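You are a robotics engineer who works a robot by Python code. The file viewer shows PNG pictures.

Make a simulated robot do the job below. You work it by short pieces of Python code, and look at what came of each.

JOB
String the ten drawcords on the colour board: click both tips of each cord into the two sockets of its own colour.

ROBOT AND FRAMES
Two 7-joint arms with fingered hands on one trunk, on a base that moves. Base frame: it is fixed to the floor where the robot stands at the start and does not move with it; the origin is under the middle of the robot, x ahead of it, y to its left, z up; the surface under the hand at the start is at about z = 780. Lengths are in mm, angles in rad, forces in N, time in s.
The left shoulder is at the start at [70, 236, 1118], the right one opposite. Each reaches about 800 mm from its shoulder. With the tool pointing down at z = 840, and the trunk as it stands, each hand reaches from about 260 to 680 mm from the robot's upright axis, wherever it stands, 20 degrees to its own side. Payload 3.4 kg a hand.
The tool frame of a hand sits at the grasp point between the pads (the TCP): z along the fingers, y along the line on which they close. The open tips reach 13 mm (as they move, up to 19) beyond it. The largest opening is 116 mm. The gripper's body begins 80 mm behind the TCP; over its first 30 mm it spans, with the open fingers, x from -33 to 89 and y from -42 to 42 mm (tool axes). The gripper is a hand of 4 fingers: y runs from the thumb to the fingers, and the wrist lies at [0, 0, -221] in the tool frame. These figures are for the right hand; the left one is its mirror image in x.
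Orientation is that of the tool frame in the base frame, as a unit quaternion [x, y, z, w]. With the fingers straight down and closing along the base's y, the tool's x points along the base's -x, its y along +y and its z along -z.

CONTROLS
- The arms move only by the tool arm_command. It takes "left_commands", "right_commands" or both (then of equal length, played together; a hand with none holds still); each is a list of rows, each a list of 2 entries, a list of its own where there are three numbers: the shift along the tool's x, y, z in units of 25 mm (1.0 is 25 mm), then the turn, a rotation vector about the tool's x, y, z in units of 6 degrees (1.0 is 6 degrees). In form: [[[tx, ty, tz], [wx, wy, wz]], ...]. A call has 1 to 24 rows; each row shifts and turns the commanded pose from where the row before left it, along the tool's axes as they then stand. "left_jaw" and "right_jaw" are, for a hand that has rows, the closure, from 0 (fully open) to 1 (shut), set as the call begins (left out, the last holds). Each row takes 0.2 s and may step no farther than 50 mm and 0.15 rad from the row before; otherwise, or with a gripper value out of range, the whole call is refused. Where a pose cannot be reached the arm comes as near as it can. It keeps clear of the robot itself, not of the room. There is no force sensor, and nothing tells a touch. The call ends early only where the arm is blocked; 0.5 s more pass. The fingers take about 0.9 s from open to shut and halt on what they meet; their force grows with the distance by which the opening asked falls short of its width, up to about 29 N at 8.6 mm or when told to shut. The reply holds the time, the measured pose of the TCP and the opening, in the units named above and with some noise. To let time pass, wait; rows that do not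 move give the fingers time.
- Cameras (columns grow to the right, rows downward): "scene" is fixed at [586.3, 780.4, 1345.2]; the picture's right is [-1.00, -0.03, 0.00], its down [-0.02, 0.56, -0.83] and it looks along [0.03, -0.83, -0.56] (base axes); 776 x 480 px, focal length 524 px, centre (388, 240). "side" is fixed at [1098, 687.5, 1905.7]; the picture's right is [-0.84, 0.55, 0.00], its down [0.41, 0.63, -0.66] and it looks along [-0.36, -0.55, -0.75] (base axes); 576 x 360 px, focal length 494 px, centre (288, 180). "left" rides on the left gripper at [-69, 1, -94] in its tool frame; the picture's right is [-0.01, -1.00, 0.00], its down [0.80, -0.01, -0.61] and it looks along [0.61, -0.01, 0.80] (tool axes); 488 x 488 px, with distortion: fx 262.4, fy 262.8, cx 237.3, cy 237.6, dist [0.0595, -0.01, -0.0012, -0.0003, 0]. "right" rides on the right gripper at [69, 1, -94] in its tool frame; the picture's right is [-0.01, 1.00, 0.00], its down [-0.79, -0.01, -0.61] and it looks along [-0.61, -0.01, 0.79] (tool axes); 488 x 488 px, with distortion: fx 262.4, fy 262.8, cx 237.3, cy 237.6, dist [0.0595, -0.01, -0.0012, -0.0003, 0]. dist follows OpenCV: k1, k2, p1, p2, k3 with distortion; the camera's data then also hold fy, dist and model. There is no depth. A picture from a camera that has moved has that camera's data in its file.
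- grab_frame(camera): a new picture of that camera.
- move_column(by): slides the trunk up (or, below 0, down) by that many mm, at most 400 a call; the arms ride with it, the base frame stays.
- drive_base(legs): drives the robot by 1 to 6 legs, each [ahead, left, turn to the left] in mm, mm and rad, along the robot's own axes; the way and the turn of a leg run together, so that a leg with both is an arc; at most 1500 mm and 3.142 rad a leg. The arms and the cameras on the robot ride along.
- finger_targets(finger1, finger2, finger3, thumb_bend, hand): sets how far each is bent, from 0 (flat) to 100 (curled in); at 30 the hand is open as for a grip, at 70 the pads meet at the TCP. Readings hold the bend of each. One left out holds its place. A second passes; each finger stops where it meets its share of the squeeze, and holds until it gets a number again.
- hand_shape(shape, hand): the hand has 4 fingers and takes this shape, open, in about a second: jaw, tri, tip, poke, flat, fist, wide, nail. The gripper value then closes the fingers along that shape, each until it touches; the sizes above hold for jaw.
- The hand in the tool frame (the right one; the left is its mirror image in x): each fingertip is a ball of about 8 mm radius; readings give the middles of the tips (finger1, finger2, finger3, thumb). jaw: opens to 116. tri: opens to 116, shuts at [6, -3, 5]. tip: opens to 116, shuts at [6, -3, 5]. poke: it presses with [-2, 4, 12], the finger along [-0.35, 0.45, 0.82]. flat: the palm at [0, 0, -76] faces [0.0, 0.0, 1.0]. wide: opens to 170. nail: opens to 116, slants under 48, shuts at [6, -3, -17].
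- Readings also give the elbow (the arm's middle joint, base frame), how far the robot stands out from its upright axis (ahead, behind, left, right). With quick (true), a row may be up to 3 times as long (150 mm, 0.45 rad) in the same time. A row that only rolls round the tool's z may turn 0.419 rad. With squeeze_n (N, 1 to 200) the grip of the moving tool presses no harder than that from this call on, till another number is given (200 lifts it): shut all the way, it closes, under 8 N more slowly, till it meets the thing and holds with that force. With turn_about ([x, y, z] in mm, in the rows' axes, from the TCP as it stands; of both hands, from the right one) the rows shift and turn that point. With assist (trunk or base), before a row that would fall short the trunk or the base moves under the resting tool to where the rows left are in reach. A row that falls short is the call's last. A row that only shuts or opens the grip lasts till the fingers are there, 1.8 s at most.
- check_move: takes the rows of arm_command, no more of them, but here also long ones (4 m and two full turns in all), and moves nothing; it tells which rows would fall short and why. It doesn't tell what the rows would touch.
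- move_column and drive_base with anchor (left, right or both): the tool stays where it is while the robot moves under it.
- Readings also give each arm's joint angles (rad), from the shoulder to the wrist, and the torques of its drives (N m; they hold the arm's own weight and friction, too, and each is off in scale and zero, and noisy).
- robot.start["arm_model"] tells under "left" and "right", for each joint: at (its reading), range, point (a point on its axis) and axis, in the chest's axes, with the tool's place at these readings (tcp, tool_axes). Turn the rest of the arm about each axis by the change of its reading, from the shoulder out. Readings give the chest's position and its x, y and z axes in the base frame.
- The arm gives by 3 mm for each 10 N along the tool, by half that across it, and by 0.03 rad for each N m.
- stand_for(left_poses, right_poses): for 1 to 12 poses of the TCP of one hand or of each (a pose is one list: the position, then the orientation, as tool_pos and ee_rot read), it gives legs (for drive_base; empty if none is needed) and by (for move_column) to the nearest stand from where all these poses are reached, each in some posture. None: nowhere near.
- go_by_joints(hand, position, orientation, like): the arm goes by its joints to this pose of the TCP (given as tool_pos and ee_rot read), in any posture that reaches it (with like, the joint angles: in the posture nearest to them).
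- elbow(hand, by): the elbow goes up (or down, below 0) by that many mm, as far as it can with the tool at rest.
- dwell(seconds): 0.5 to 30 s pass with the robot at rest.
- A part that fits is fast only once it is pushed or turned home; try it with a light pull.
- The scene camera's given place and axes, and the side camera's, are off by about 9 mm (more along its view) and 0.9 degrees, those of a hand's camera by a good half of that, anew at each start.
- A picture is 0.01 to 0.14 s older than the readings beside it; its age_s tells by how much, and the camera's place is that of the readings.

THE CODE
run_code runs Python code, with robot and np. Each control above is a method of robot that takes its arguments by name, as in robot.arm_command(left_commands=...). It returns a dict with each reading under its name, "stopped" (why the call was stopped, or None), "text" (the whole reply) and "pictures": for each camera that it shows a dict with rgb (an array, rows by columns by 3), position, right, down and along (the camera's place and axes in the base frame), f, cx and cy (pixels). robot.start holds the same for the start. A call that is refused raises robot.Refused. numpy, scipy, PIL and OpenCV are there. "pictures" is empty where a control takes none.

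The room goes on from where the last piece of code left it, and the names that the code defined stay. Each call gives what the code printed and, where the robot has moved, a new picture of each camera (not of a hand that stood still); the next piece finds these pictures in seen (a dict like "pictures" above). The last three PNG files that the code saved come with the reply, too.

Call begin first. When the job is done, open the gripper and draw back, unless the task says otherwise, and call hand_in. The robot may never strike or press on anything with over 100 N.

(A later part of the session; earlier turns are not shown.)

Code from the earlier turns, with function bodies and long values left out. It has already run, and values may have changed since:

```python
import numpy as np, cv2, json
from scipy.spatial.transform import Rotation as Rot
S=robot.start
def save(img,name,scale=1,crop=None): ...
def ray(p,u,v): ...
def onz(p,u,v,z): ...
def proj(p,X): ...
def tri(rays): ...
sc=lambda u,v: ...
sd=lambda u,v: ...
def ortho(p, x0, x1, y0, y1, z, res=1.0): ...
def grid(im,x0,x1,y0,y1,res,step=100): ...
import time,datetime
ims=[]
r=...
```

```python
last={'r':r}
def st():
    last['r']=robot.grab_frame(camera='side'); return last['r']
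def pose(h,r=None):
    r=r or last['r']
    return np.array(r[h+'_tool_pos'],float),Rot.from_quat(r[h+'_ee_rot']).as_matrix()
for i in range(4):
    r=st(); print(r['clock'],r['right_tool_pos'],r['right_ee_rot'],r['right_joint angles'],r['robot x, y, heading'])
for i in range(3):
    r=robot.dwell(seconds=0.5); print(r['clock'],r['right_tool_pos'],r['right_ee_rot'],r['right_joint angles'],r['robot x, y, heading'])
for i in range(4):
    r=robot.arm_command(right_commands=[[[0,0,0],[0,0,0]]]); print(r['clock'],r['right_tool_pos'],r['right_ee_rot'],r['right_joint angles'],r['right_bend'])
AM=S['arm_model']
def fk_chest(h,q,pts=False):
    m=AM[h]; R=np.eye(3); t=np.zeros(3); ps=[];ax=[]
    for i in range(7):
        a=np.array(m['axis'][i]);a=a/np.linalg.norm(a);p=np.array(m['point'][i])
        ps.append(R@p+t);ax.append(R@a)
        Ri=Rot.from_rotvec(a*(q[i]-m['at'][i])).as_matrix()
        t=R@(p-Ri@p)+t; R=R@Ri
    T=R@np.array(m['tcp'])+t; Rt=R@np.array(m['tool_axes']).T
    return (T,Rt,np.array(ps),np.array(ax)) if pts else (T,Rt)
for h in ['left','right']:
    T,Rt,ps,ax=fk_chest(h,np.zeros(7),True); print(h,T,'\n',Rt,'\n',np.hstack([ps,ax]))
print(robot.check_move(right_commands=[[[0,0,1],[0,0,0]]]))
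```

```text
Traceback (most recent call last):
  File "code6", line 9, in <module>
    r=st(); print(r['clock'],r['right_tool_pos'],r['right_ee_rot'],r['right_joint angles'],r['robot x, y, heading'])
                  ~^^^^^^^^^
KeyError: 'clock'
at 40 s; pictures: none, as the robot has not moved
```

```python
print({k:(v if k!='pictures' else list(v)) for k,v in r.items()})
def st():
    last['r']=robot.dwell(seconds=0.5); return last['r']
for i in range(3):
    r=st(); print(r['clock'],r['right_tool_pos'],r['right_ee_rot'],r['right_joint angles'],r['robot x, y, heading'], robot.grab_frame(camera='right')['pictures']['right']['position'])
for i in range(4):
    r=robot.arm_command(right_commands=[[[0,0,0],[0,0,0]]]); print(r['clock'],r['right_tool_pos'],r['right_ee_rot'],r['right_joint angles'],r['right_bend'])
AM=S['arm_model']
def fk_chest(h,q,pts=False):
    m=AM[h]; R=np.eye(3); t=np.zeros(3); ps=[];ax=[]
    for i in range(7):
        a=np.array(m['axis'][i]);a=a/np.linalg.norm(a);p=np.array(m['point'][i])
        ps.append(R@p+t);ax.append(R@a)
        Ri=Rot.from_rotvec(a*(q[i]-m['at'][i])).as_matrix()
        t=R@(p-Ri@p)+t; R=R@Ri
    T=R@np.array(m['tcp'])+t; Rt=R@np.array(m['tool_axes']).T
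    return (T,Rt,np.array(ps),np.array(ax)) if pts else (T,Rt)
for h in ['left','right']:
    T,Rt,ps,ax=fk_chest(h,np.zeros(7),True); print(h,T,'\n',Rt,'\n',np.hstack([ps,ax]))
print(robot.check_move(right_commands=[[[0,0,1],[0,0,0]]]))
```

```text
{'stopped': None, 'text': 'taken', 'taken': '', 'pictures': ['side']}
40.4 [384.3, -275.6, 1112.1] [0.001, 1.0, 0.001, -0.002] [-0.089, 2.358, 0.457, 1.908, -0.733, 1.552, 2.129] [-4.4, -2.2, 0.001] [ 316.3 -275.8 1206.8]
40.9 [384.3, -275.6, 1112.1] [0.001, 1.0, 0.001, -0.002] [-0.089, 2.36, 0.457, 1.908, -0.735, 1.552, 2.129] [-4.4, -2.2, 0.001] [ 316.3 -275.8 1206.8]
41.4 [384.3, -275.6, 1112.1] [0.001, 1.0, 0.001, -0.002] [-0.089, 2.36, 0.457, 1.908, -0.735, 1.552, 2.129] [-4.4, -2.2, 0.001] [ 316.3 -275.8 1206.8]
41.7 [384.3, -275.6, 1112.1] [0.001, 1.0, 0.001, -0.002] [-0.089, 2.36, 0.457, 1.908, -0.733, 1.552, 2.129] [65.0, 100.0, 87.0, 65.0]
42.0 [384.3, -275.6, 1112.1] [0.001, 1.0, 0.001, -0.002] [-0.089, 2.36, 0.457, 1.908, -0.733, 1.552, 2.129] [65.0, 100.0, 87.0, 65.0]
42.3 [384.3, -275.6, 1112.1] [0.001, 1.0, 0.001, -0.002] [-0.089, 2.36, 0.457, 1.908, -0.735, 1.552, 2.129] [65.0, 100.0, 87.0, 65.0]
42.6 [384.3, -275.6, 1112.1] [0.001, 1.0, 0.001, -0.002] [-0.089, 2.36, 0.457, 1.908, -0.735, 1.552, 2.129] [65.0, 100.0, 87.0, 65.0]
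left [  69.055  236.273 -798.276] 
 [[-0.     1.     0.002]
 [ 1.     0.    -0.001]
 [-0.001  0.002 -1.   ]] 
 [[  67.3    169.9      0.1      0.      -1.       0.001]
 [  67.339  236.8      0.052    1.       0.       0.002]
 [  67.539  236.746  -82.039   -0.002    0.001    1.   ]
 [  96.633  236.639 -273.353    0.      -1.       0.001]
 [  68.142  236.557 -370.57    -0.002    0.001    1.   ]
 [  68.59   236.449 -576.875    0.      -1.       0.001]
 [  68.66   236.444 -631.875   -0.002    0.001    1.   ]]
right [  69.225 -236.015 -797.985] 
 [[-0.     1.     0.002]
 [ 1.     0.    -0.001]
 [-0.001  0.002 -1.   ]] 
 [[  67.3   -168.5      0.4      0.      -1.       0.001]
 [  67.304 -235.4      0.4     -1.       0.      -0.002]
 [  67.473 -235.464  -81.577    0.003   -0.001   -1.   ]
 [  96.647 -235.584 -273.032    0.      -1.       0.001]
 [  68.166 -235.643 -370.264    0.002   -0.001   -1.   ]
 [  68.76  -235.847 -576.583    0.      -1.       0.001]
 [  68.849 -235.882 -631.583    0.002   -0.001   -1.   ]]
{'stopped': None, 'text': 'every row is in reach\nright fingertips at the last pose, as now bent (base frame): [[366.0, -261.0, 1081.0], [404.0, -295.0, 1131.0], [404.0, -264.0, 1107.0], [366.0, -291.0, 1082.0]]', 'every row is in reach': '', 'right fingertips at the last pose, as now bent (base frame)': [[366.0, -261.0, 1081.0], [404.0, -295.0, 1131.0], [404.0, -264.0, 1107.0], [366.0, -291.0, 1082.0]], 'pictures': {}}
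at 43 s; pictures: scene, side
```

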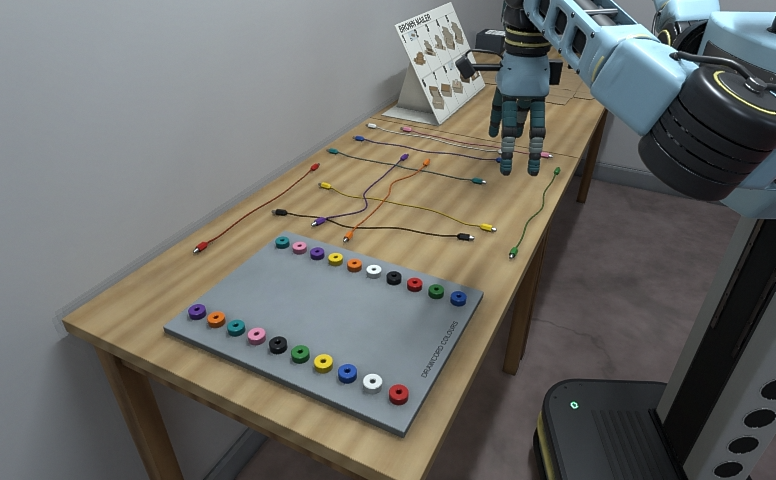

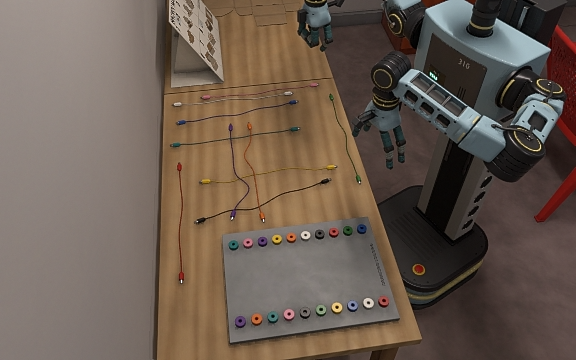

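```python
TH=-0.45
RT=Rot.from_euler('z',TH).as_matrix()
def T2B(p): return RT@np.array(p,float)
def B2T(p): return RT.T@np.array(p,float)
r=robot.drive_base(legs=[[0,0,TH],[0,290,0],[70,0,0]]); last['r']=r
print(r['text'])
```

```text
clock: 47.3
left_tool_pos: [611.2, 110.1, 1043.6]
left_ee_rot: [0.22, 0.975, 0.001, 0.0]
left_gripper_width: 115.9
left_shape: jaw
left_bend: [30.0, 30.0, 30.0, 30.0]
left_fingertips: [[-18.6, 66.3, 4.8], [19.2, 66.7, 4.8], [19.2, -65.6, 5.0], [-18.7, -66.0, 4.7]]
left_joint angles: [1.765, 0.499, -1.346, 1.705, -1.353, 1.857, -0.314]
left_joint torques: [11.11, -0.51, 6.34, -0.5, -0.08, -0.04, 0.03]
left_elbow: [619.0, 401.8, 1171.9]
right_tool_pos: [413.7, -185.4, 1111.8]
right_ee_rot: [0.22, 0.975, 0.002, 0.0]
right_gripper_width: 15.7
right_shape: fingers
right_bend: [65.0, 100.0, 87.0, 65.0]
right_fingertips: [[19.2, 15.3, 4.2], [-18.8, -19.2, -45.2], [-18.8, 11.8, -20.7], [19.2, -15.5, 3.8]]
right_joint angles: [-0.087, 2.358, 0.456, 1.911, -0.735, 1.552, 2.131]
right_joint torques: [5.74, 5.34, 4.1, -4.19, 0.0, -0.02, -0.03]
right_elbow: [111.1, -198.3, 1319.2]
trunk travel left (down, up): [-625.0, 315.0]
robot x, y, heading: [184.2, 229.0, -0.447]
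stands out: [531.0, 263.0, 408.0, 499.0]
chest position: [186.8, 227.8, 1118.2]
chest axes: [[0.9032, -0.4292, -0.0014], [0.4292, 0.9032, 0.0007], [0.001, -0.0012, 1.0]]
at 47 s; pictures: scene, right, left, side
```

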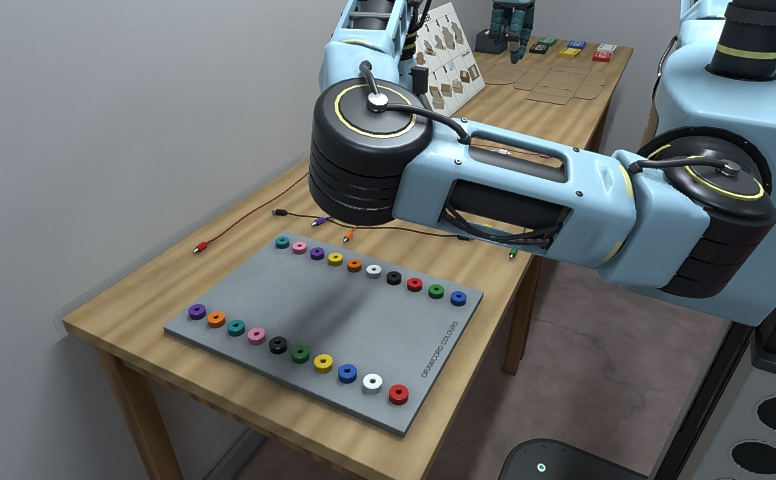

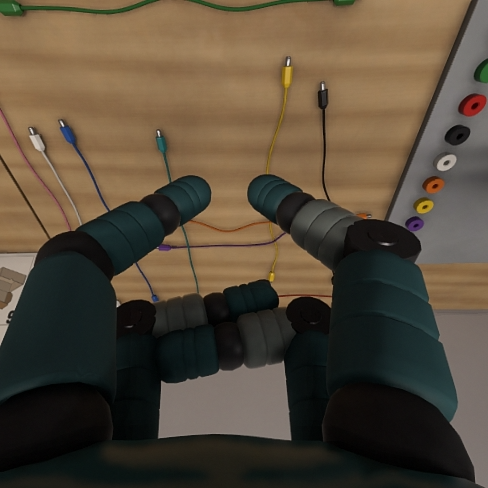

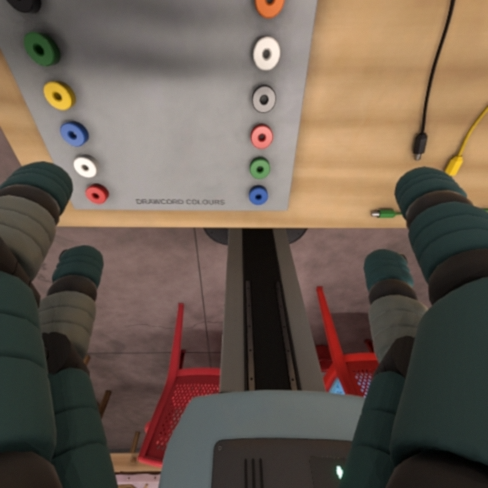

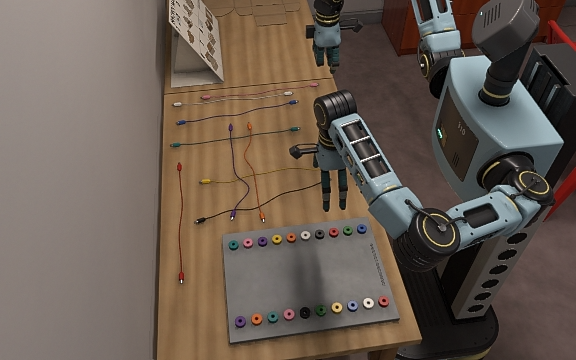

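```python
SG={'right':1,'left':-1}
def frame(h,c,p,roll=0):
    c=np.radians(c);p=np.radians(p)
    cv=T2B([np.cos(c),np.sin(c),0]);up=np.array([0,0,1.])
    z=cv*np.sin(p)-up*np.cos(p); m=cv*np.cos(p)+up*np.sin(p)
    x=SG[h]*m; y=np.cross(z,x)
    return np.stack([x,y,z],1)
def PIN(h): return np.array([19.*SG[h],0,4.])
def chest(r=None):
    r=r or last['r']; return np.array(r['chest position'],float),np.array(r['chest axes'],float).T
r=last['r']; cp,cR=chest()
for h in SG:
    T,Rt=fk_chest(h,r[h+'_joint angles']); print(cp+cR@T, cp+cR.T@T, r[h+'_tool_pos'])
```

```text
[ 411.05  -183.142 1112.948] [ 647.054  142.124 1114.38 ] [413.7, -185.4, 1111.8]
[ 609.111  111.772 1044.516] [ 543.694  481.897 1045.406] [611.2, 110.1, 1043.6]
at 47 s; pictures: none, as the robot has not moved
```

```python
LIM={h:np.array(AM[h]['range']) for h in SG}
_A={h:[np.array(a)/np.linalg.norm(a) for a in AM[h]['axis']] for h in SG}
_P={h:[np.array(a) for a in AM[h]['point']] for h in SG}
def rod(a,t):
    K=np.array([[0,-a[2],a[1]],[a[2],0,-a[0]],[-a[1],a[0],0]]);return np.eye(3)+np.sin(t)*K+(1-np.cos(t))*K@K
def fk_chest(h,q,pts=False):
    m=AM[h]; R=np.eye(3); t=np.zeros(3); ps=[];ax=[]
    for i in range(7):
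        a=_A[h][i];p=_P[h][i]
        ps.append(R@p+t);ax.append(R@a)
        Ri=rod(a,q[i]-m['at'][i])
        t=R@(p-Ri@p)+t; R=R@Ri
    T=R@np.array(m['tcp'])+t; Rt=R@np.array(m['tool_axes']).T
    return (T,Rt,np.array(ps),np.array(ax)) if pts else (T,Rt)
def logR(R):
    return Rot.from_matrix(R).as_rotvec()
def ik(h,pos,R,q0,ch=None,it=60,center=0.0,mg=0.05):
    cp,cR=ch or chest()
    pt=cR.T@(pos-cp);Rt=cR.T@R;q=np.array(q0,float);lo=LIM[h][:,0]+mg;hi=LIM[h][:,1]-mg
    for k in range(it):
        T,Rr,ps,ax=fk_chest(h,q,True)
        e=np.r_[(pt-T)/300,logR(Rt@Rr.T)]
        if np.linalg.norm(e)<1e-3 and (center==0 or k>it//2): break
        J=np.vstack([np.cross(ax,T-ps).T/300,ax.T])
        w=np.ones(7)
        for _ in range(2):
            Jw=J*w; Ji=Jw.T@np.linalg.inv(Jw@Jw.T+1e-3*np.eye(6))
            dq=Ji@e
            if center and k<it//2:
                x=(q-(lo+hi)/2)/((hi-lo)/2); dq=dq+w*((np.eye(7)-Ji@Jw)@(-center*x**5))
            bad=((q+dq<lo)&(dq<0))|((q+dq>hi)&(dq>0))
            if not (bad&(w>0)).any():break
            w[bad]=0
        n=np.abs(dq).max()
        if n>0.4:dq*=0.4/n
        q=np.clip(q+dq,lo,hi)
    return q,np.linalg.norm(e),cp+cR@ps[3]
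def chest_at(u,v,z=1118,hd=0):
    return T2B([u,v,z]),Rot.from_euler('z',TH+hd).as_matrix()
rng=np.random.default_rng(0)
def sols(h,pT,c,p,ch,n=14):
    R=frame(h,c,p);pos=T2B(pT)-R@PIN(h);out=[]
    for i in range(n):
        q,e,el=ik(h,pos,R,rng.uniform(LIM[h][:,0],LIM[h][:,1]),ch,center=0.5)
        if e<3e-3:
            m=np.minimum(q-LIM[h][:,0],LIM[h][:,1]-q).min()
            if all(np.abs(q-o[1]).max()>0.4 for o in out): out.append((m,q,B2T(el)))
    return sorted(out,key=lambda o:-o[0])
t=time.time()
ch=chest_at(170,290,1180)
for nm,h,pT,c,p in [('insA near','right',(393,335,820),90,45),('insA far','right',(741,335,820),90,45),('pick +u','right',(831,228,790),180,-45),('pick -u','right',(455,135,790),0,-45),('pick +v','right',(659,238,790),270,-45),('pick -v','right',(656,-135,790),90,-45),
   ('insB near','left',(393,555,820),270,45),('insB far','left',(741,555,820),270,45),('L pick -v','left',(600,0,790),90,-45)]:
    print(nm)
    for o in sols(h,pT,c,p,ch)[:3]: print('   ',round(o[0],2),o[1].round(2),o[2].round())
print(time.time()-t)
```

```text
insA near
    0.2 [ 0.22  0.81 -1.18  2.31  0.76 -0.86  1.19] [ 294. -126.  981.]
    0.2 [ 0.35  0.84 -1.3   2.31 -2.39  0.8  -1.87] [ 314. -131.  993.]
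insA far
    0.52 [ 0.93  0.12 -0.93  0.75  1.54 -1.13  0.24] [ 468.   44. 1031.]
    0.1 [ 0.97  0.15 -1.05  0.75 -1.49  1.09 -2.9 ] [ 472.   38. 1038.]
    0.05 [ 1.47  0.06 -2.43  0.75  0.11  0.8   2.95] [ 508.   56. 1131.]
pick +u
pick -u
    0.42 [ 1.21  0.68 -1.8   1.67  1.9  -1.59  2.52] [ 451.  -96. 1093.]
    0.42 [ 1.21  0.68 -1.8   1.67 -1.24  1.59 -0.62] [ 450.  -96. 1093.]
pick +v
    1.06 [ 0.97  0.66 -1.4   1.42 -1.26  0.85  0.4 ] [ 433.  -91. 1054.]
pick -v
    0.39 [ 0.34 -0.01  0.14  1.43 -0.83 -1.61 -0.24] [356.  52. 932.]
    0.33 [ 1.12  0.85 -1.61  1.43  0.71 -1.68  0.74] [ 419. -131. 1091.]
insB near
    0.39 [ 0.82  1.79 -1.74  2.12  2.37 -0.72 -0.46] [ 210.  800. 1199.]
    0.39 [-0.2   1.87 -0.87  2.12 -0.34  0.59  2.34] [ 268.  794. 1236.]
    0.27 [-0.88  2.3  -0.51  2.12 -2.49 -0.67 -1.62] [ 385.  741. 1270.]
insB far
L pick -v
5.182558536529541
at 47 s; pictures: none, as the robot has not moved
```

```python
def rows_from(p0,R0,poses):
    rows=[]
    for p,R in poses:
        rows.append([list(R0.T@(p-p0)/25),list(logR(R0.T@R)/np.radians(6))]);p0,R0=p,R
    return rows
def interp(h,p0,R0,p1,R1,step=30,astep=0.12,about=None):
    a=PIN(h) if about is None else about
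    rv=logR(R0.T@R1); x0=p0+R0@a; x1=p1+R1@a
    n=max(1,int(np.ceil(max((np.linalg.norm(x1-x0)+np.linalg.norm(rv)*20)/step,np.linalg.norm(rv)/astep))))
    out=[]
    for i in range(1,n+1):
        R=R0@Rot.from_rotvec(rv*i/n).as_matrix(); out.append((x0+(x1-x0)*i/n-R@a,R))
    return out
def send(h,rows,**kw):
    for i in range(0,len(rows),24):
        r=robot.arm_command(**{h+'_commands':rows[i:i+24]},**kw); last['r']=r
        if r['stopped']: print('STOPPED',h,r['stopped']); return False
    return True
def check(h,rows):
    r=robot.check_move(**{h+'_commands':rows}); return r['text']
def goto(h,pT,c,p,step=30,astep=0.12,chk=True,R=None):
    R1=frame(h,c,p) if R is None else R; p1=T2B(pT)-R1@PIN(h)
    p0,R0=pose(h); ps=interp(h,p0,R0,p1,R1,step,astep)
    if chk:
        k=int(np.ceil(len(ps)/24)); sub=ps[k-1::k]
        if len(ps)%k: sub=sub+[ps[-1]]
        t=check(h,rows_from(p0,R0,sub))
        if not t.startswith('every row is in reach'): print('CHECK:',t); return False
    return send(h,rows_from(p0,R0,ps))
def where(h,r=None):
    p,R=pose(h,r); x=B2T(p+R@PIN(h)); m=RT.T@(SG[h]*R[:,0]); z=RT.T@R[:,2]; y=RT.T@(SG[h]*R[:,1])
    c=np.degrees(np.arctan2(y[1],y[0]))+90*1
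    pp=np.degrees(np.arctan2(m[2],-z[2]))
    return x.round(1),round(c%360,1),round(pp,1)
def pic(h): return robot.grab_frame(camera=h)['pictures'][h]
print(where('left'),where('right'))
CAL={'left':[],'right':[]}
def snap(h):
    st(); p=pic(h); p['tool']=pose(h); p['q']=last['r'][h+'_joint angles']; CAL[h].append(p); return p
snap('left')
print(goto('left',(520,450,1000),0,30)); print(where('left'))
p=snap('left')
```

```text
(array([ 521.5,  365.1, 1039.6]), np.float64(0.4), np.float64(-0.0)) (array([ 434.2,   12.9, 1107.8]), np.float64(180.4), np.float64(0.1))
True
(array([521.1, 451.9, 998.6]), np.float64(0.1), np.float64(30.3))
at 50 s; pictures: scene, left, side
```

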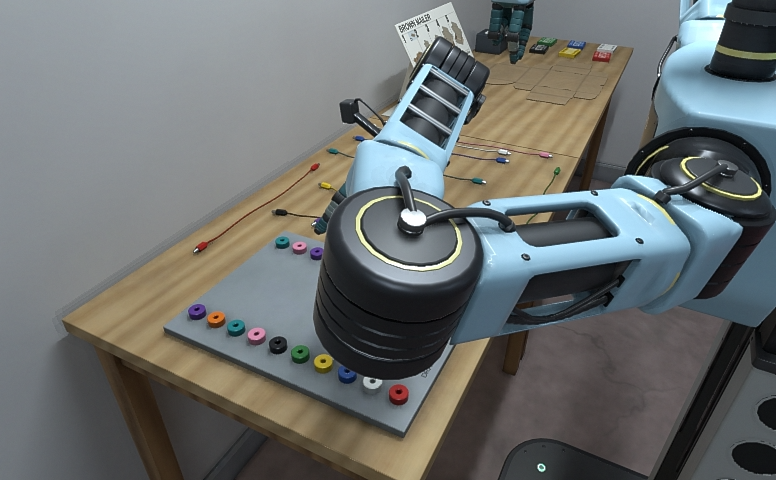

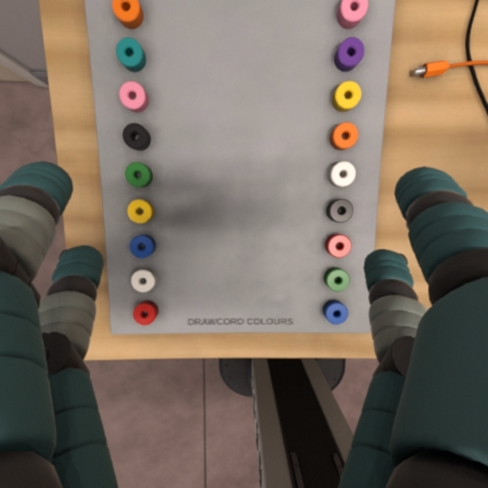

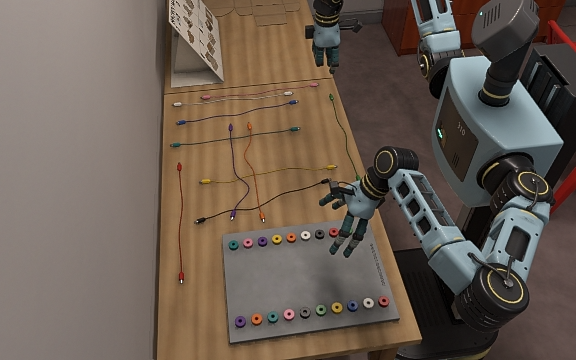

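```python
for a in [((600,450,960),0,40),((600,520,930),-35,40),((560,540,900),-75,40),((450,550,870),-90,45),((470,480,930),-60,15),((520,400,900),0,35),((540,380,900),30,25),((480,450,900),0,10)]:
    ok=goto('left',*a); print(ok,where('left'),last['r']['left_joint angles'],B2T(last['r']['left_elbow']).round())
    if ok: snap('left')
def sheet(ims,n=4,name='a.png',scale=1):
    ims=list(ims)
    while len(ims)%n: ims.append(np.zeros_like(ims[0]))
    save(np.vstack([np.hstack(ims[i:i+n]) for i in range(0,len(ims),n)]),name,scale)
sheet([p['rgb'] for p in CAL['left'][2:]],4,scale=0.75)
for p in CAL['left']:
    t,R=p['tool']; print(R.T@(p['position']-t),R.T@p['right'],R.T@p['along'])
```

```text
True (array([599.9, 449.9, 961.3]), np.float64(359.6), np.float64(40.0)) [1.606, 0.951, -1.592, 2.218, -2.227, 1.368, -0.241] [ 317.  731. 1123.]
True (array([598. , 521.1, 929.2]), np.float64(325.4), np.float64(40.2)) [1.522, 1.375, -1.607, 2.084, -1.705, 0.805, -1.433] [ 216.  788. 1114.]
True (array([559.7, 540.5, 900.4]), np.float64(284.9), np.float64(40.0)) [1.396, 1.326, -1.538, 1.721, -1.009, 1.059, -2.7] [ 228.  785. 1104.]
True (array([451.3, 549.1, 870.1]), np.float64(270.0), np.float64(44.9)) [-0.094, 1.018, 0.127, 1.897, -1.333, 1.559, -2.868] [148. 760. 976.]
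True (array([469.7, 478.9, 931.4]), np.float64(300.0), np.float64(14.9)) [0.637, 1.007, -0.442, 2.278, -1.738, 1.796, -1.662] [ 250.  747. 1009.]
True (array([518.8, 400.6, 900.3]), np.float64(359.9), np.float64(35.1)) [0.777, 0.688, -1.021, 2.384, -2.642, 1.812, -0.346] [306. 681. 968.]
True (array([540.9, 380.3, 900. ]), np.float64(30.1), np.float64(25.0)) [1.121, 0.407, -1.21, 1.981, -2.344, 2.021, 0.225] [ 374.  610. 1014.]
True (array([479.6, 450.7, 897.7]), np.float64(359.9), np.float64(9.8)) [1.199, 0.944, -1.201, 2.29, -1.861, 1.703, -0.312] [ 310.  731. 1065.]
[-68.264   2.586 -92.66 ] [-0.009 -1.    -0.   ] [ 0.607 -0.005  0.794]
[-68.539   2.322 -94.297] [-0.011 -1.    -0.001] [ 0.605 -0.008  0.796]
[-68.408   1.639 -93.901] [-0.01 -1.    0.  ] [ 0.606 -0.006  0.795]
[-67.807   1.94  -93.909] [-0.008 -1.    -0.003] [ 0.606 -0.008  0.796]
[-68.003   1.771 -95.14 ] [-0.01  -1.    -0.005] [ 0.606 -0.01   0.795]
[-68.205  -0.402 -93.077] [-0.008 -1.    -0.001] [ 0.608 -0.005  0.794]
[-66.985   1.596 -93.103] [-0.006 -1.     0.003] [ 0.607 -0.001  0.795]
[-68.117   0.625 -93.049] [-0.011 -1.     0.002] [ 0.608 -0.005  0.794]
[-68.396   1.782 -92.838] [-0.008 -1.    -0.002] [ 0.608 -0.007  0.794]
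[-68.248   1.973 -93.298] [-0.008 -1.     0.002] [ 0.608 -0.003  0.794]
at 70 s; pictures: scene, left, side, a.png
```

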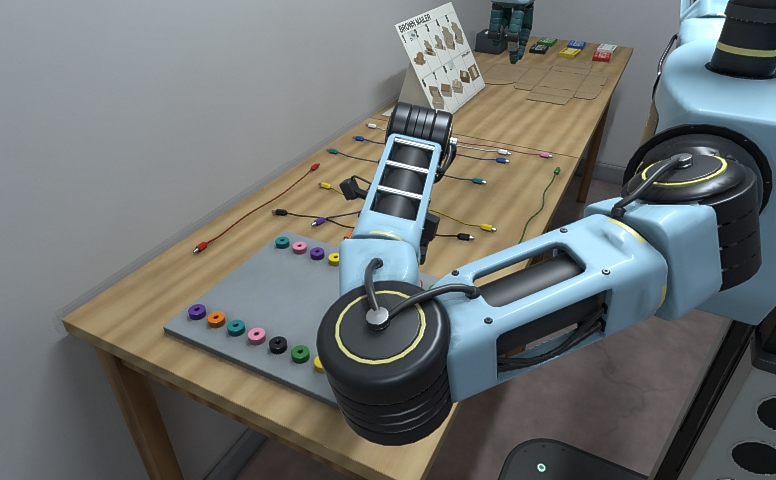

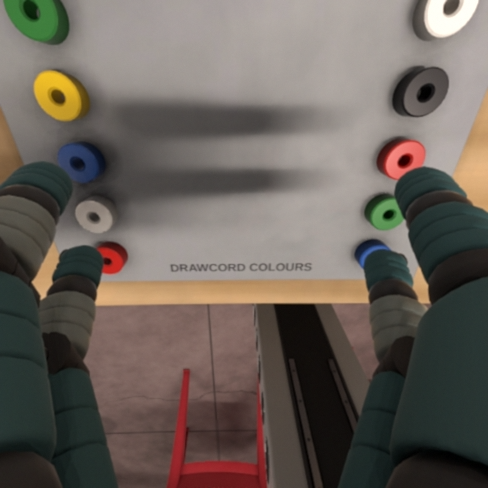

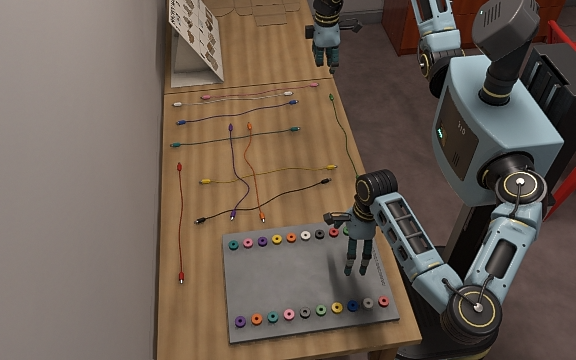

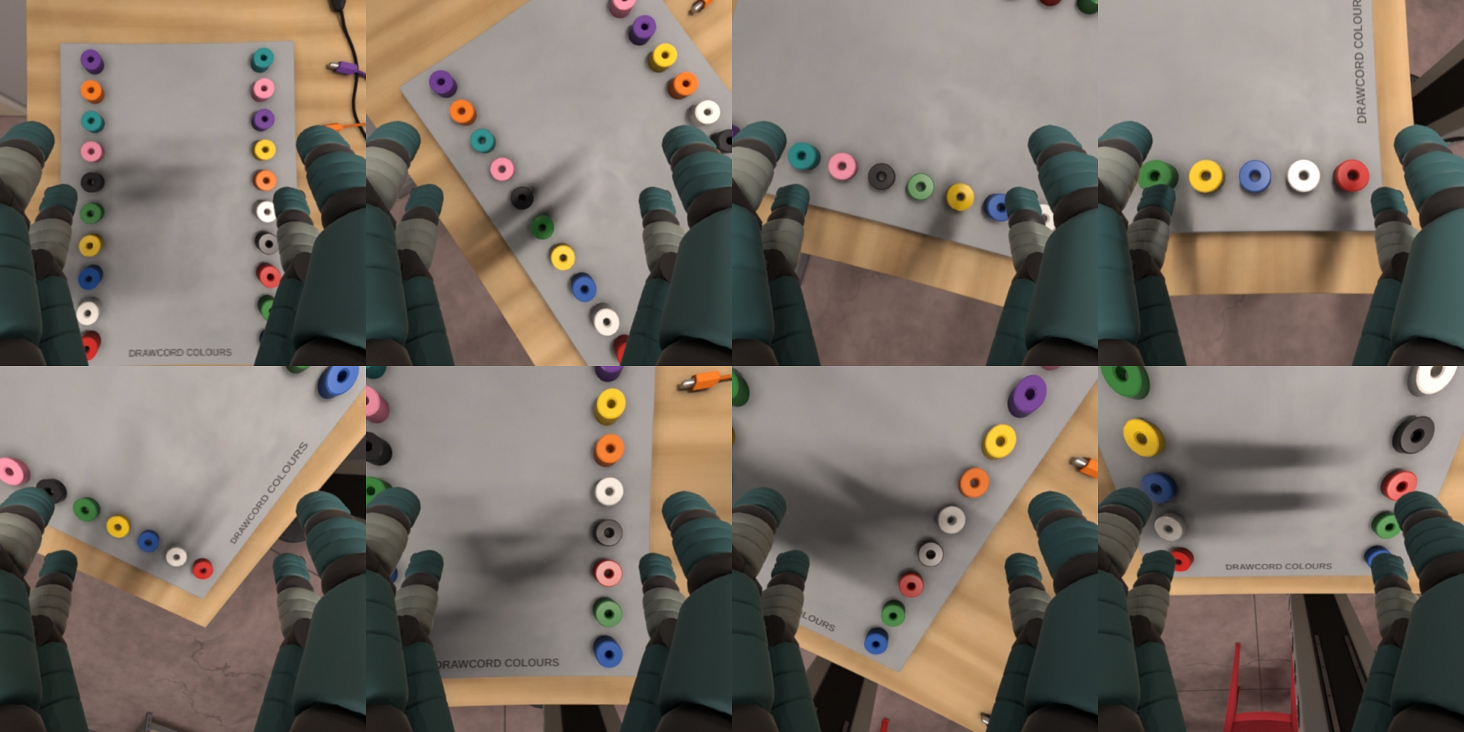

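```python
print(goto('left',(420,680,980),0,20),where('left'))
def quat(R): return list(Rot.from_matrix(R).as_quat())
def gbj(h,pT,c,p,like=None):
    R=frame(h,c,p);pos=T2B(pT)-R@PIN(h)
    kw={} if like is None else {'like':[float(x) for x in like]}
    r=robot.go_by_joints(hand=h,position=[float(x) for x in pos],orientation=[float(x) for x in quat(R)],**kw); last['r']=r
    if r['stopped']: print('STOPPED',r['stopped'])
    return not r['stopped']
r=robot.finger_targets(finger1=30,thumb_bend=30,hand='right'); last['r']=r
for o in sols('right',(560,250,1000),20,35,chest()): print(o)
```

```text
True (array([420.4, 678. , 981.8]), np.float64(360.0), np.float64(20.1))
(np.float64(0.36389301640336136), array([ 1.894,  0.689, -1.688,  2.149, -1.878,  1.254, -0.366]), array([ 357.997,  -97.034, 1184.663]))
(np.float64(0.29917449052703127), array([ 1.612,  0.684, -1.412,  2.149,  1.149, -1.441,  2.703]), array([ 369.137,  -96.016, 1128.927]))
(np.float64(0.06839665650907101), array([-1.009,  2.497,  1.22 ,  2.149, -1.782,  1.084, -0.317]), array([ 343.416,  -87.849, 1231.784]))
(np.float64(0.05184594080701643), array([-0.958,  2.514,  1.17 ,  2.149,  1.381, -1.044,  2.834]), array([ 339.569,  -84.388, 1242.107]))
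at 75 s; pictures: scene, right, left, side
```

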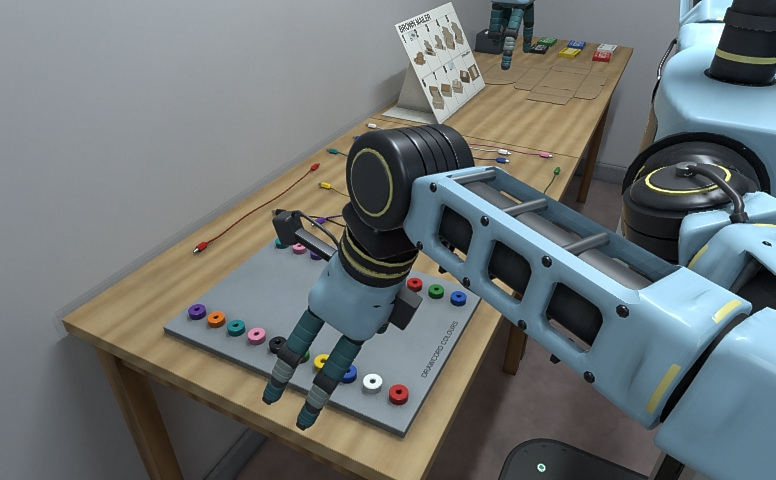

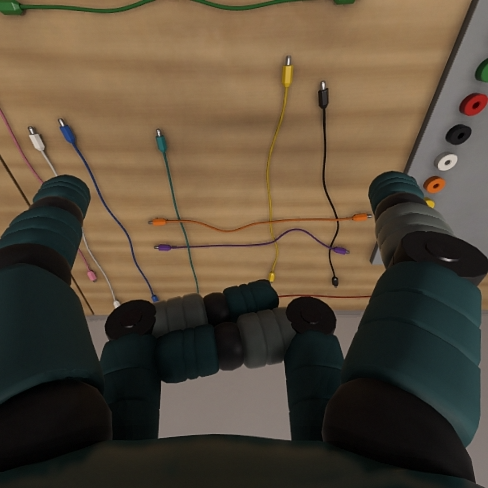

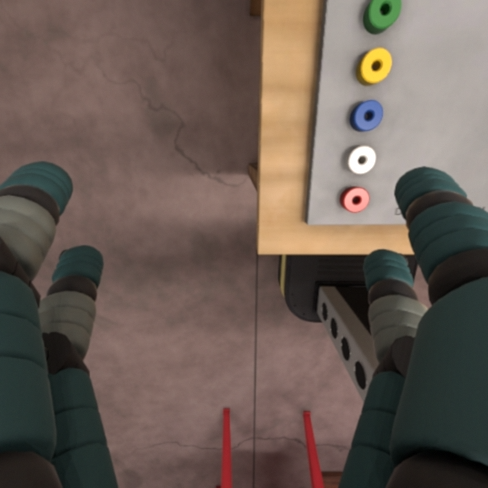

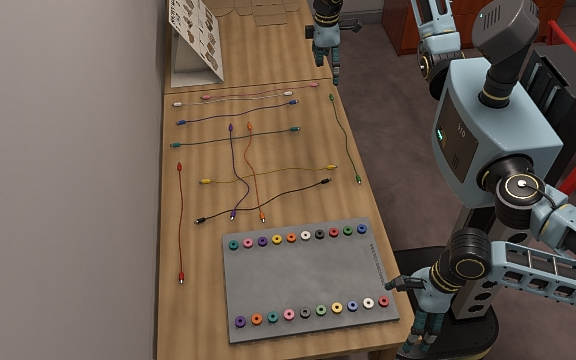

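```python
snap('left')
print(gbj('right',(560,250,1000),20,35,[1.894,0.689,-1.688,2.149,-1.878,1.254,-0.366]),where('right'),last['r']['right_joint angles'])
snap('right')
for a in [((590,420,970),10,40),((600,360,930),40,40),((560,340,900),75,40),((450,340,870),90,45),((470,380,930),55,20),((520,420,900),10,35),((540,300,900),-10,30),((600,335,850),60,45)]:
    ok=goto('right',*a); print(ok,where('right'),last['r']['right_joint angles'],B2T(last['r']['right_elbow']).round())
    if ok: snap('right')
sheet([p['rgb'] for p in CAL['right'][1:]],4,scale=0.75)
for p in CAL['right']:
    t,R=p['tool']; print(R.T@(p['position']-t),R.T@p['right'],R.T@p['along'])
```

```text
True (array([ 559.1,  251. , 1000.6]), np.float64(20.3), np.float64(34.8)) [1.878, 0.688, -1.655, 2.154, -1.874, 1.281, -0.37]
True (array([592.8, 420. , 968.2]), np.float64(9.7), np.float64(39.8)) [1.765, -0.024, -1.71, 1.574, -2.082, 1.354, -0.031] [ 408.   89. 1166.]
True (array([598.2, 359.1, 933.2]), np.float64(39.8), np.float64(40.1)) [1.724, 0.428, -1.803, 1.861, -2.065, 0.895, -0.592] [ 400.  -36. 1150.]
True (array([561. , 340.7, 899.9]), np.float64(74.9), np.float64(39.9)) [1.606, 0.611, -1.784, 1.799, -1.473, 0.686, -1.749] [ 384.  -80. 1119.]
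True (array([450.3, 338.6, 870.4]), np.float64(90.1), np.float64(45.3)) [1.504, 0.761, -1.826, 2.075, -1.471, 0.572, -1.979] [ 357. -116. 1094.]
True (array([470.8, 380.4, 927.4]), np.float64(55.0), np.float64(20.0)) [1.868, 0.29, -1.77, 1.953, -1.583, 1.096, -0.831] [ 400.    1. 1190.]
True (array([519.5, 420.4, 902.4]), np.float64(9.9), np.float64(34.9)) [1.841, -0.101, -1.881, 1.737, -1.984, 1.285, 0.229] [ 401.  110. 1178.]
True (array([538.6, 296.9, 899.3]), np.float64(350.0), np.float64(30.3)) [1.859, 0.182, -1.909, 1.911, -1.904, 1.388, 0.403] [ 405.   31. 1182.]
True (array([600.3, 336.1, 849.7]), np.float64(60.1), np.float64(45.0)) [1.904, 0.361, -2.363, 1.754, -2.073, 0.134, -0.728] [ 394.  -29. 1184.]
[ 70.634   2.489 -94.726] [-0.01   1.     0.001] [-0.607 -0.007  0.794]
[ 70.403   1.851 -95.099] [-0.011  1.    -0.   ] [-0.605 -0.006  0.796]
[ 69.063   2.124 -94.529] [-0.009  1.    -0.001] [-0.604 -0.004  0.797]
[ 68.03    1.124 -95.457] [-0.009  1.    -0.   ] [-0.606 -0.005  0.795]
[ 71.535   0.631 -94.613] [-0.009  1.     0.001] [-0.607 -0.006  0.794]
[ 70.792   1.342 -95.974] [-0.009  1.     0.   ] [-0.608 -0.005  0.794]
[ 69.373   2.427 -93.275] [-0.008  1.    -0.001] [-0.607 -0.005  0.795]
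[ 71.032   0.115 -94.143] [-0.009  1.     0.001] [-0.606 -0.006  0.795]
[ 69.726   0.82  -94.444] [-0.008  1.     0.001] [-0.607 -0.005  0.794]
at 99 s; pictures: scene, right, side, a.png
```

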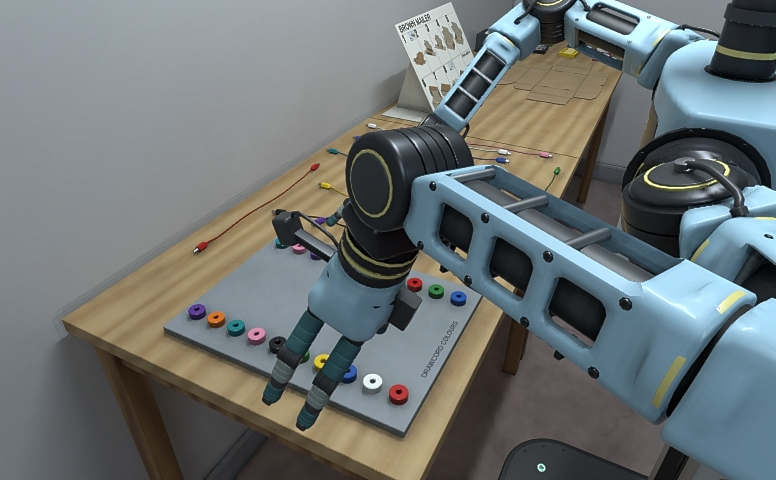

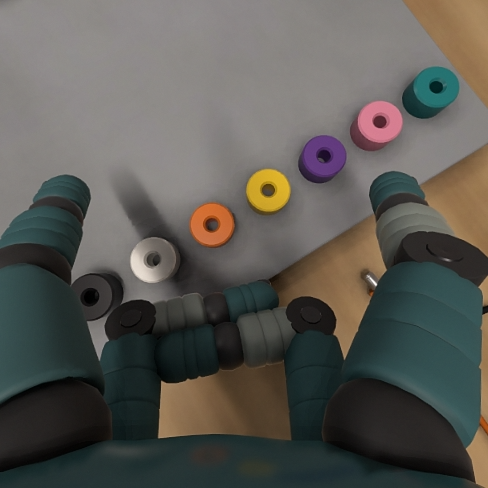

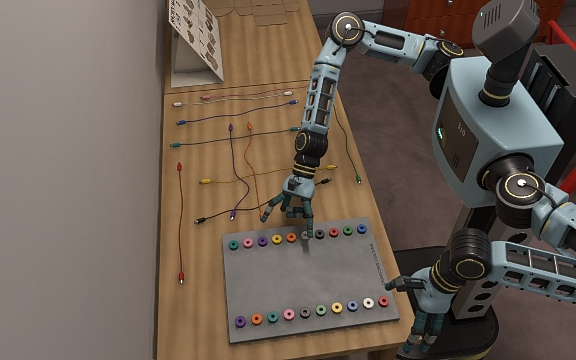

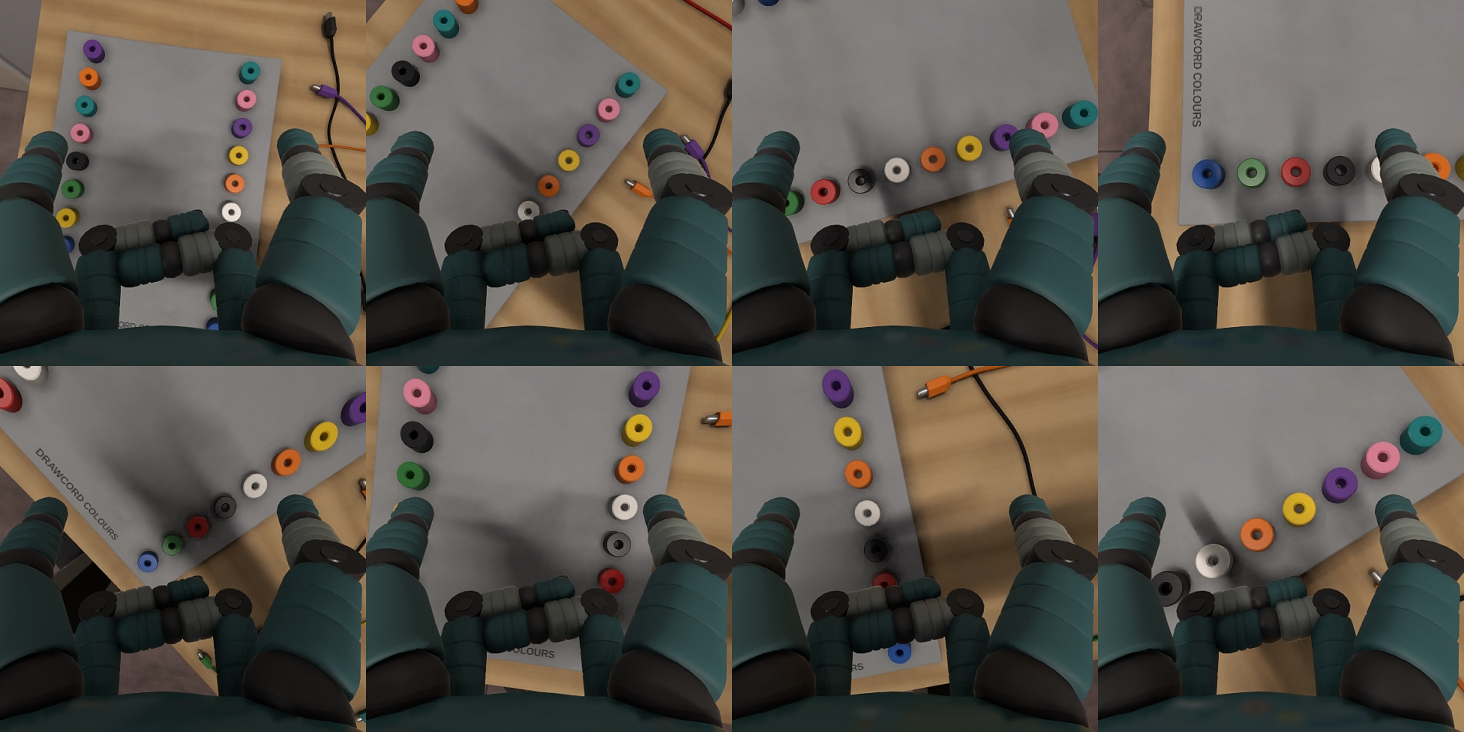

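```python
COLA=['blue','green','red','black','white','orange','yellow','purple','pink','teal']
COLB=['red','white','blue','yellow','green','black','pink','teal','orange','purple']
def patch(p,cT,half=20,res=0.25,img=None):
    g=np.arange(-half,half+res/2,res); U,V=np.meshgrid(-g,-g,indexing='ij')  # up=+u, left=+v
    X=np.stack([cT[0]+U.ravel(),cT[1]+V.ravel(),np.full(U.size,cT[2])],1)@RT.T
    uv=proj(p,X).reshape(U.shape+(2,)).astype(np.float32)
    return cv2.remap(p['rgb'] if img is None else img,uv[...,0],uv[...,1],cv2.INTER_CUBIC)
p=CAL['right'][-1]
for nm,uv in [('white',(153,258)),('orange',(212,225)),('yellow',(268,190)),('purple',(324,155)),('pink',(381,121)),('teal',(437,86))]:
    print(nm,B2T(onz(p,*uv,803)))
p=CAL['left'][2]
for nm,uv in [('Bpurple',(122,80)),('Byellow',(119,327)),('Ateal',(351,77)),('Ared',(361,370))]:
    print(nm,B2T(onz(p,*uv,803)))
save(CAL['right'][-1]['rgb'],'a.png',4,(120,50,470,300))
```

```text
white [545.688 338.844 803.   ]
orange [584.568 338.439 803.   ]
yellow [623.909 339.846 803.   ]
purple [663.854 341.15  803.   ]
pink [703.906 341.516 803.   ]
teal [743.467 342.651 803.   ]
Bpurple [746.093 567.376 803.   ]
Byellow [499.462 566.444 803.   ]
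Ateal [749.912 335.595 803.   ]
Ared [459.09  330.832 803.   ]
at 99 s; pictures: a.png
```

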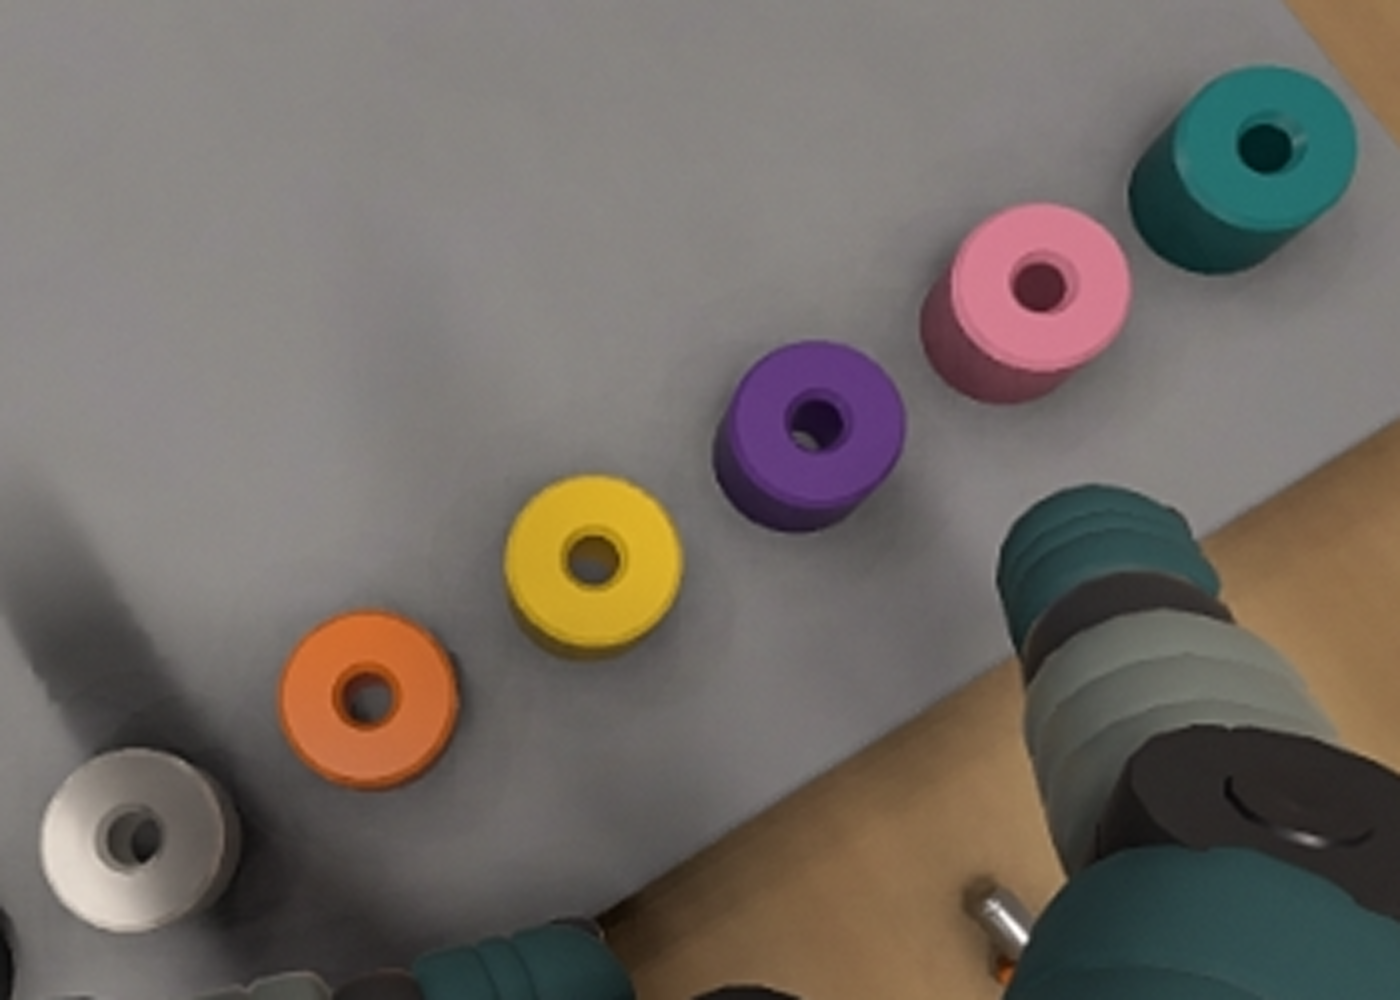

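```python
from scipy.optimize import least_squares
from scipy import ndimage as ndi
def ringscore(im,res,radii,cap=(25,),sig=0.35):
    f=cv2.GaussianBlur(np.sqrt(im.astype(np.float32)*255),(0,0),sig/res)
    gx=cv2.Sobel(f,cv2.CV_32F,1,0,ksize=3)/8/res; gy=cv2.Sobel(f,cv2.CV_32F,0,1,ksize=3)/8/res
    tot=0;H,W=f.shape[:2]
    for rr,w,signed in radii:
        acc=np.zeros((H,W),np.float32);N=32
        for a in np.arange(N)*2*np.pi/N:
            g=gx*np.cos(a)+gy*np.sin(a)
            g=np.maximum(g.mean(2)*1.3,0) if signed else np.sqrt((g**2).mean(2))
            g=np.sqrt(g).astype(np.float32)
            M=np.float32([[1,0,rr/res*np.cos(a)],[0,1,rr/res*np.sin(a)]])
            acc+=cv2.warpAffine(g,M,(W,H),flags=cv2.INTER_LINEAR|cv2.WARP_INVERSE_MAP)
        tot=tot+w*acc/N
    return tot
def find_socket(p,cT,search=8,res=0.33,radii=((3.9,1,True),(13.3,1,False))):
    half=round((search+15)/res)*res
    im=patch(p,cT,half,res); s=ringscore(im,res,radii); n=im.shape[0]//2;k=int(search/res)
    sub=s[n-k:n+k+1,n-k:n+k+1]; i,j=np.unravel_index(sub.argmax(),sub.shape);i+=n-k;j+=n-k
    di=0.5*(s[i-1,j]-s[i+1,j])/(s[i-1,j]-2*s[i,j]+s[i+1,j]-1e-9);dj=0.5*(s[i,j-1]-s[i,j+1])/(s[i,j-1]-2*s[i,j]+s[i,j+1]-1e-9)
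    X=np.array([cT[0]-(i+np.clip(di,-1,1)-n)*res,cT[1]-(j+np.clip(dj,-1,1)-n)*res,cT[2]])
    return X,float(s[i,j]),proj(p,T2B(X))[0]
def sockpos(b,row,i):
    u0,v0,z,ang,du,dv=b
    a=np.array([i*du,row*dv]); c,s=np.cos(ang),np.sin(ang)
    return np.array([u0+c*a[0]-s*a[1],v0+s*a[0]+c*a[1],z])
BD=np.array([382,336,803,0.008,40,226.])
OBS=[]
t=time.time()
for h in CAL:
    for vi,p in enumerate(CAL[h]):
        for row in (0,1):
            for i in range(10):
                X=sockpos(BD,row,i); uv=proj(p,T2B(X))[0]
                if (T2B(X)-p['position'])@p['along']<50: continue
                if not(15<uv[0]<473 and 15<uv[1]<(400 if h=='left' else 280)): continue
                if uv[1]>150 and not (105<uv[0]<360): continue
                Y,s,uv2=find_socket(p,X,9)
                OBS.append((h,vi,row,i,uv2,s))
print(len(OBS),time.time()-t)
def cam_fix(p,x):
    Rc=np.stack([p['right'],p['down'],p['along']],1); Rc=Rot.from_matrix(Rc).as_matrix()
    R2=Rc@Rot.from_rotvec(x[3:6]).as_matrix(); q=dict(p); q['position']=np.array(p['position'])+Rc@x[:3]
    q['right'],q['down'],q['along']=R2.T; return q
def resid(x):
    b=x[:6];cx={'left':x[6:12],'right':x[12:18]};out=[]
    cams={(h,vi):cam_fix(p,cx[h]) for h in CAL for vi,p in enumerate(CAL[h])}
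    for h,vi,row,i,uv,s in OBS: out.append(proj(cams[h,vi],T2B(sockpos(b,row,i)))[0]-uv)
    return np.array(out).ravel()
x0=np.r_[BD,np.zeros(12)]
sol=least_squares(resid,x0,loss='soft_l1',f_scale=0.5,x_scale=np.r_[1,1,1,.002,.1,1,[1,1,1,.005,.005,.005]*2])
print(sol.x); e=resid(sol.x).reshape(-1,2); print(np.median(np.abs(e),0),np.percentile(np.abs(e),90,0))
for h in CAL:
    for vi in range(len(CAL[h])):
        k=[j for j,o in enumerate(OBS) if o[0]==h and o[1]==vi]
        if k: print(h,vi,len(k),np.median(e[k],0),np.median(np.abs(e[k]-np.median(e[k],0)),0))
```

```text
155 11.290765285491943
[391.41  335.093 805.076   0.018  39.079 221.208   0.954  -0.223  11.351   0.006  -0.     -0.005   3.093  -2.344  -0.905  -0.009  -0.006   0.005]
[0.677 0.411] [1.941 2.166]
left 0 9 [0.738 0.988] [0.205 0.365]
left 1 18 [-0.882 -0.045] [0.196 0.304]
left 2 16 [0.263 0.585] [0.267 0.475]
left 3 11 [-0.57  -0.368] [0.154 0.354]
left 4 5 [-0.871 -0.981] [0.927 0.351]
left 5 4 [-0.232  0.415] [0.451 0.313]
left 6 7 [ 1.151 -0.077] [0.105 0.256]
left 7 7 [-0.353 -0.672] [0.185 0.539]
left 8 8 [0.88  0.284] [0.341 0.573]
left 9 5 [ 1.742 -1.482] [2.256 2.41 ]
left 10 5 [1.952 0.536] [0.283 0.83 ]
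right 0 8 [0.434 0.133] [0.159 0.142]
right 1 8 [-0.087  0.133] [0.399 0.094]
right 2 9 [ 0.037 -0.08 ] [0.192 0.152]
right 3 5 [ 0.078 -2.18 ] [0.303 0.032]
right 4 4 [ 0.09 -0.34] [1.435 0.226]
right 5 7 [-1.473  0.178] [0.249 0.178]
right 6 8 [-1.147  0.38 ] [1.392 0.463]
right 7 5 [1.631 2.8  ] [0.076 0.274]
right 8 6 [-0.009 -0.261] [0.266 0.226]
at 99 s; pictures: none, as the robot has not moved
```

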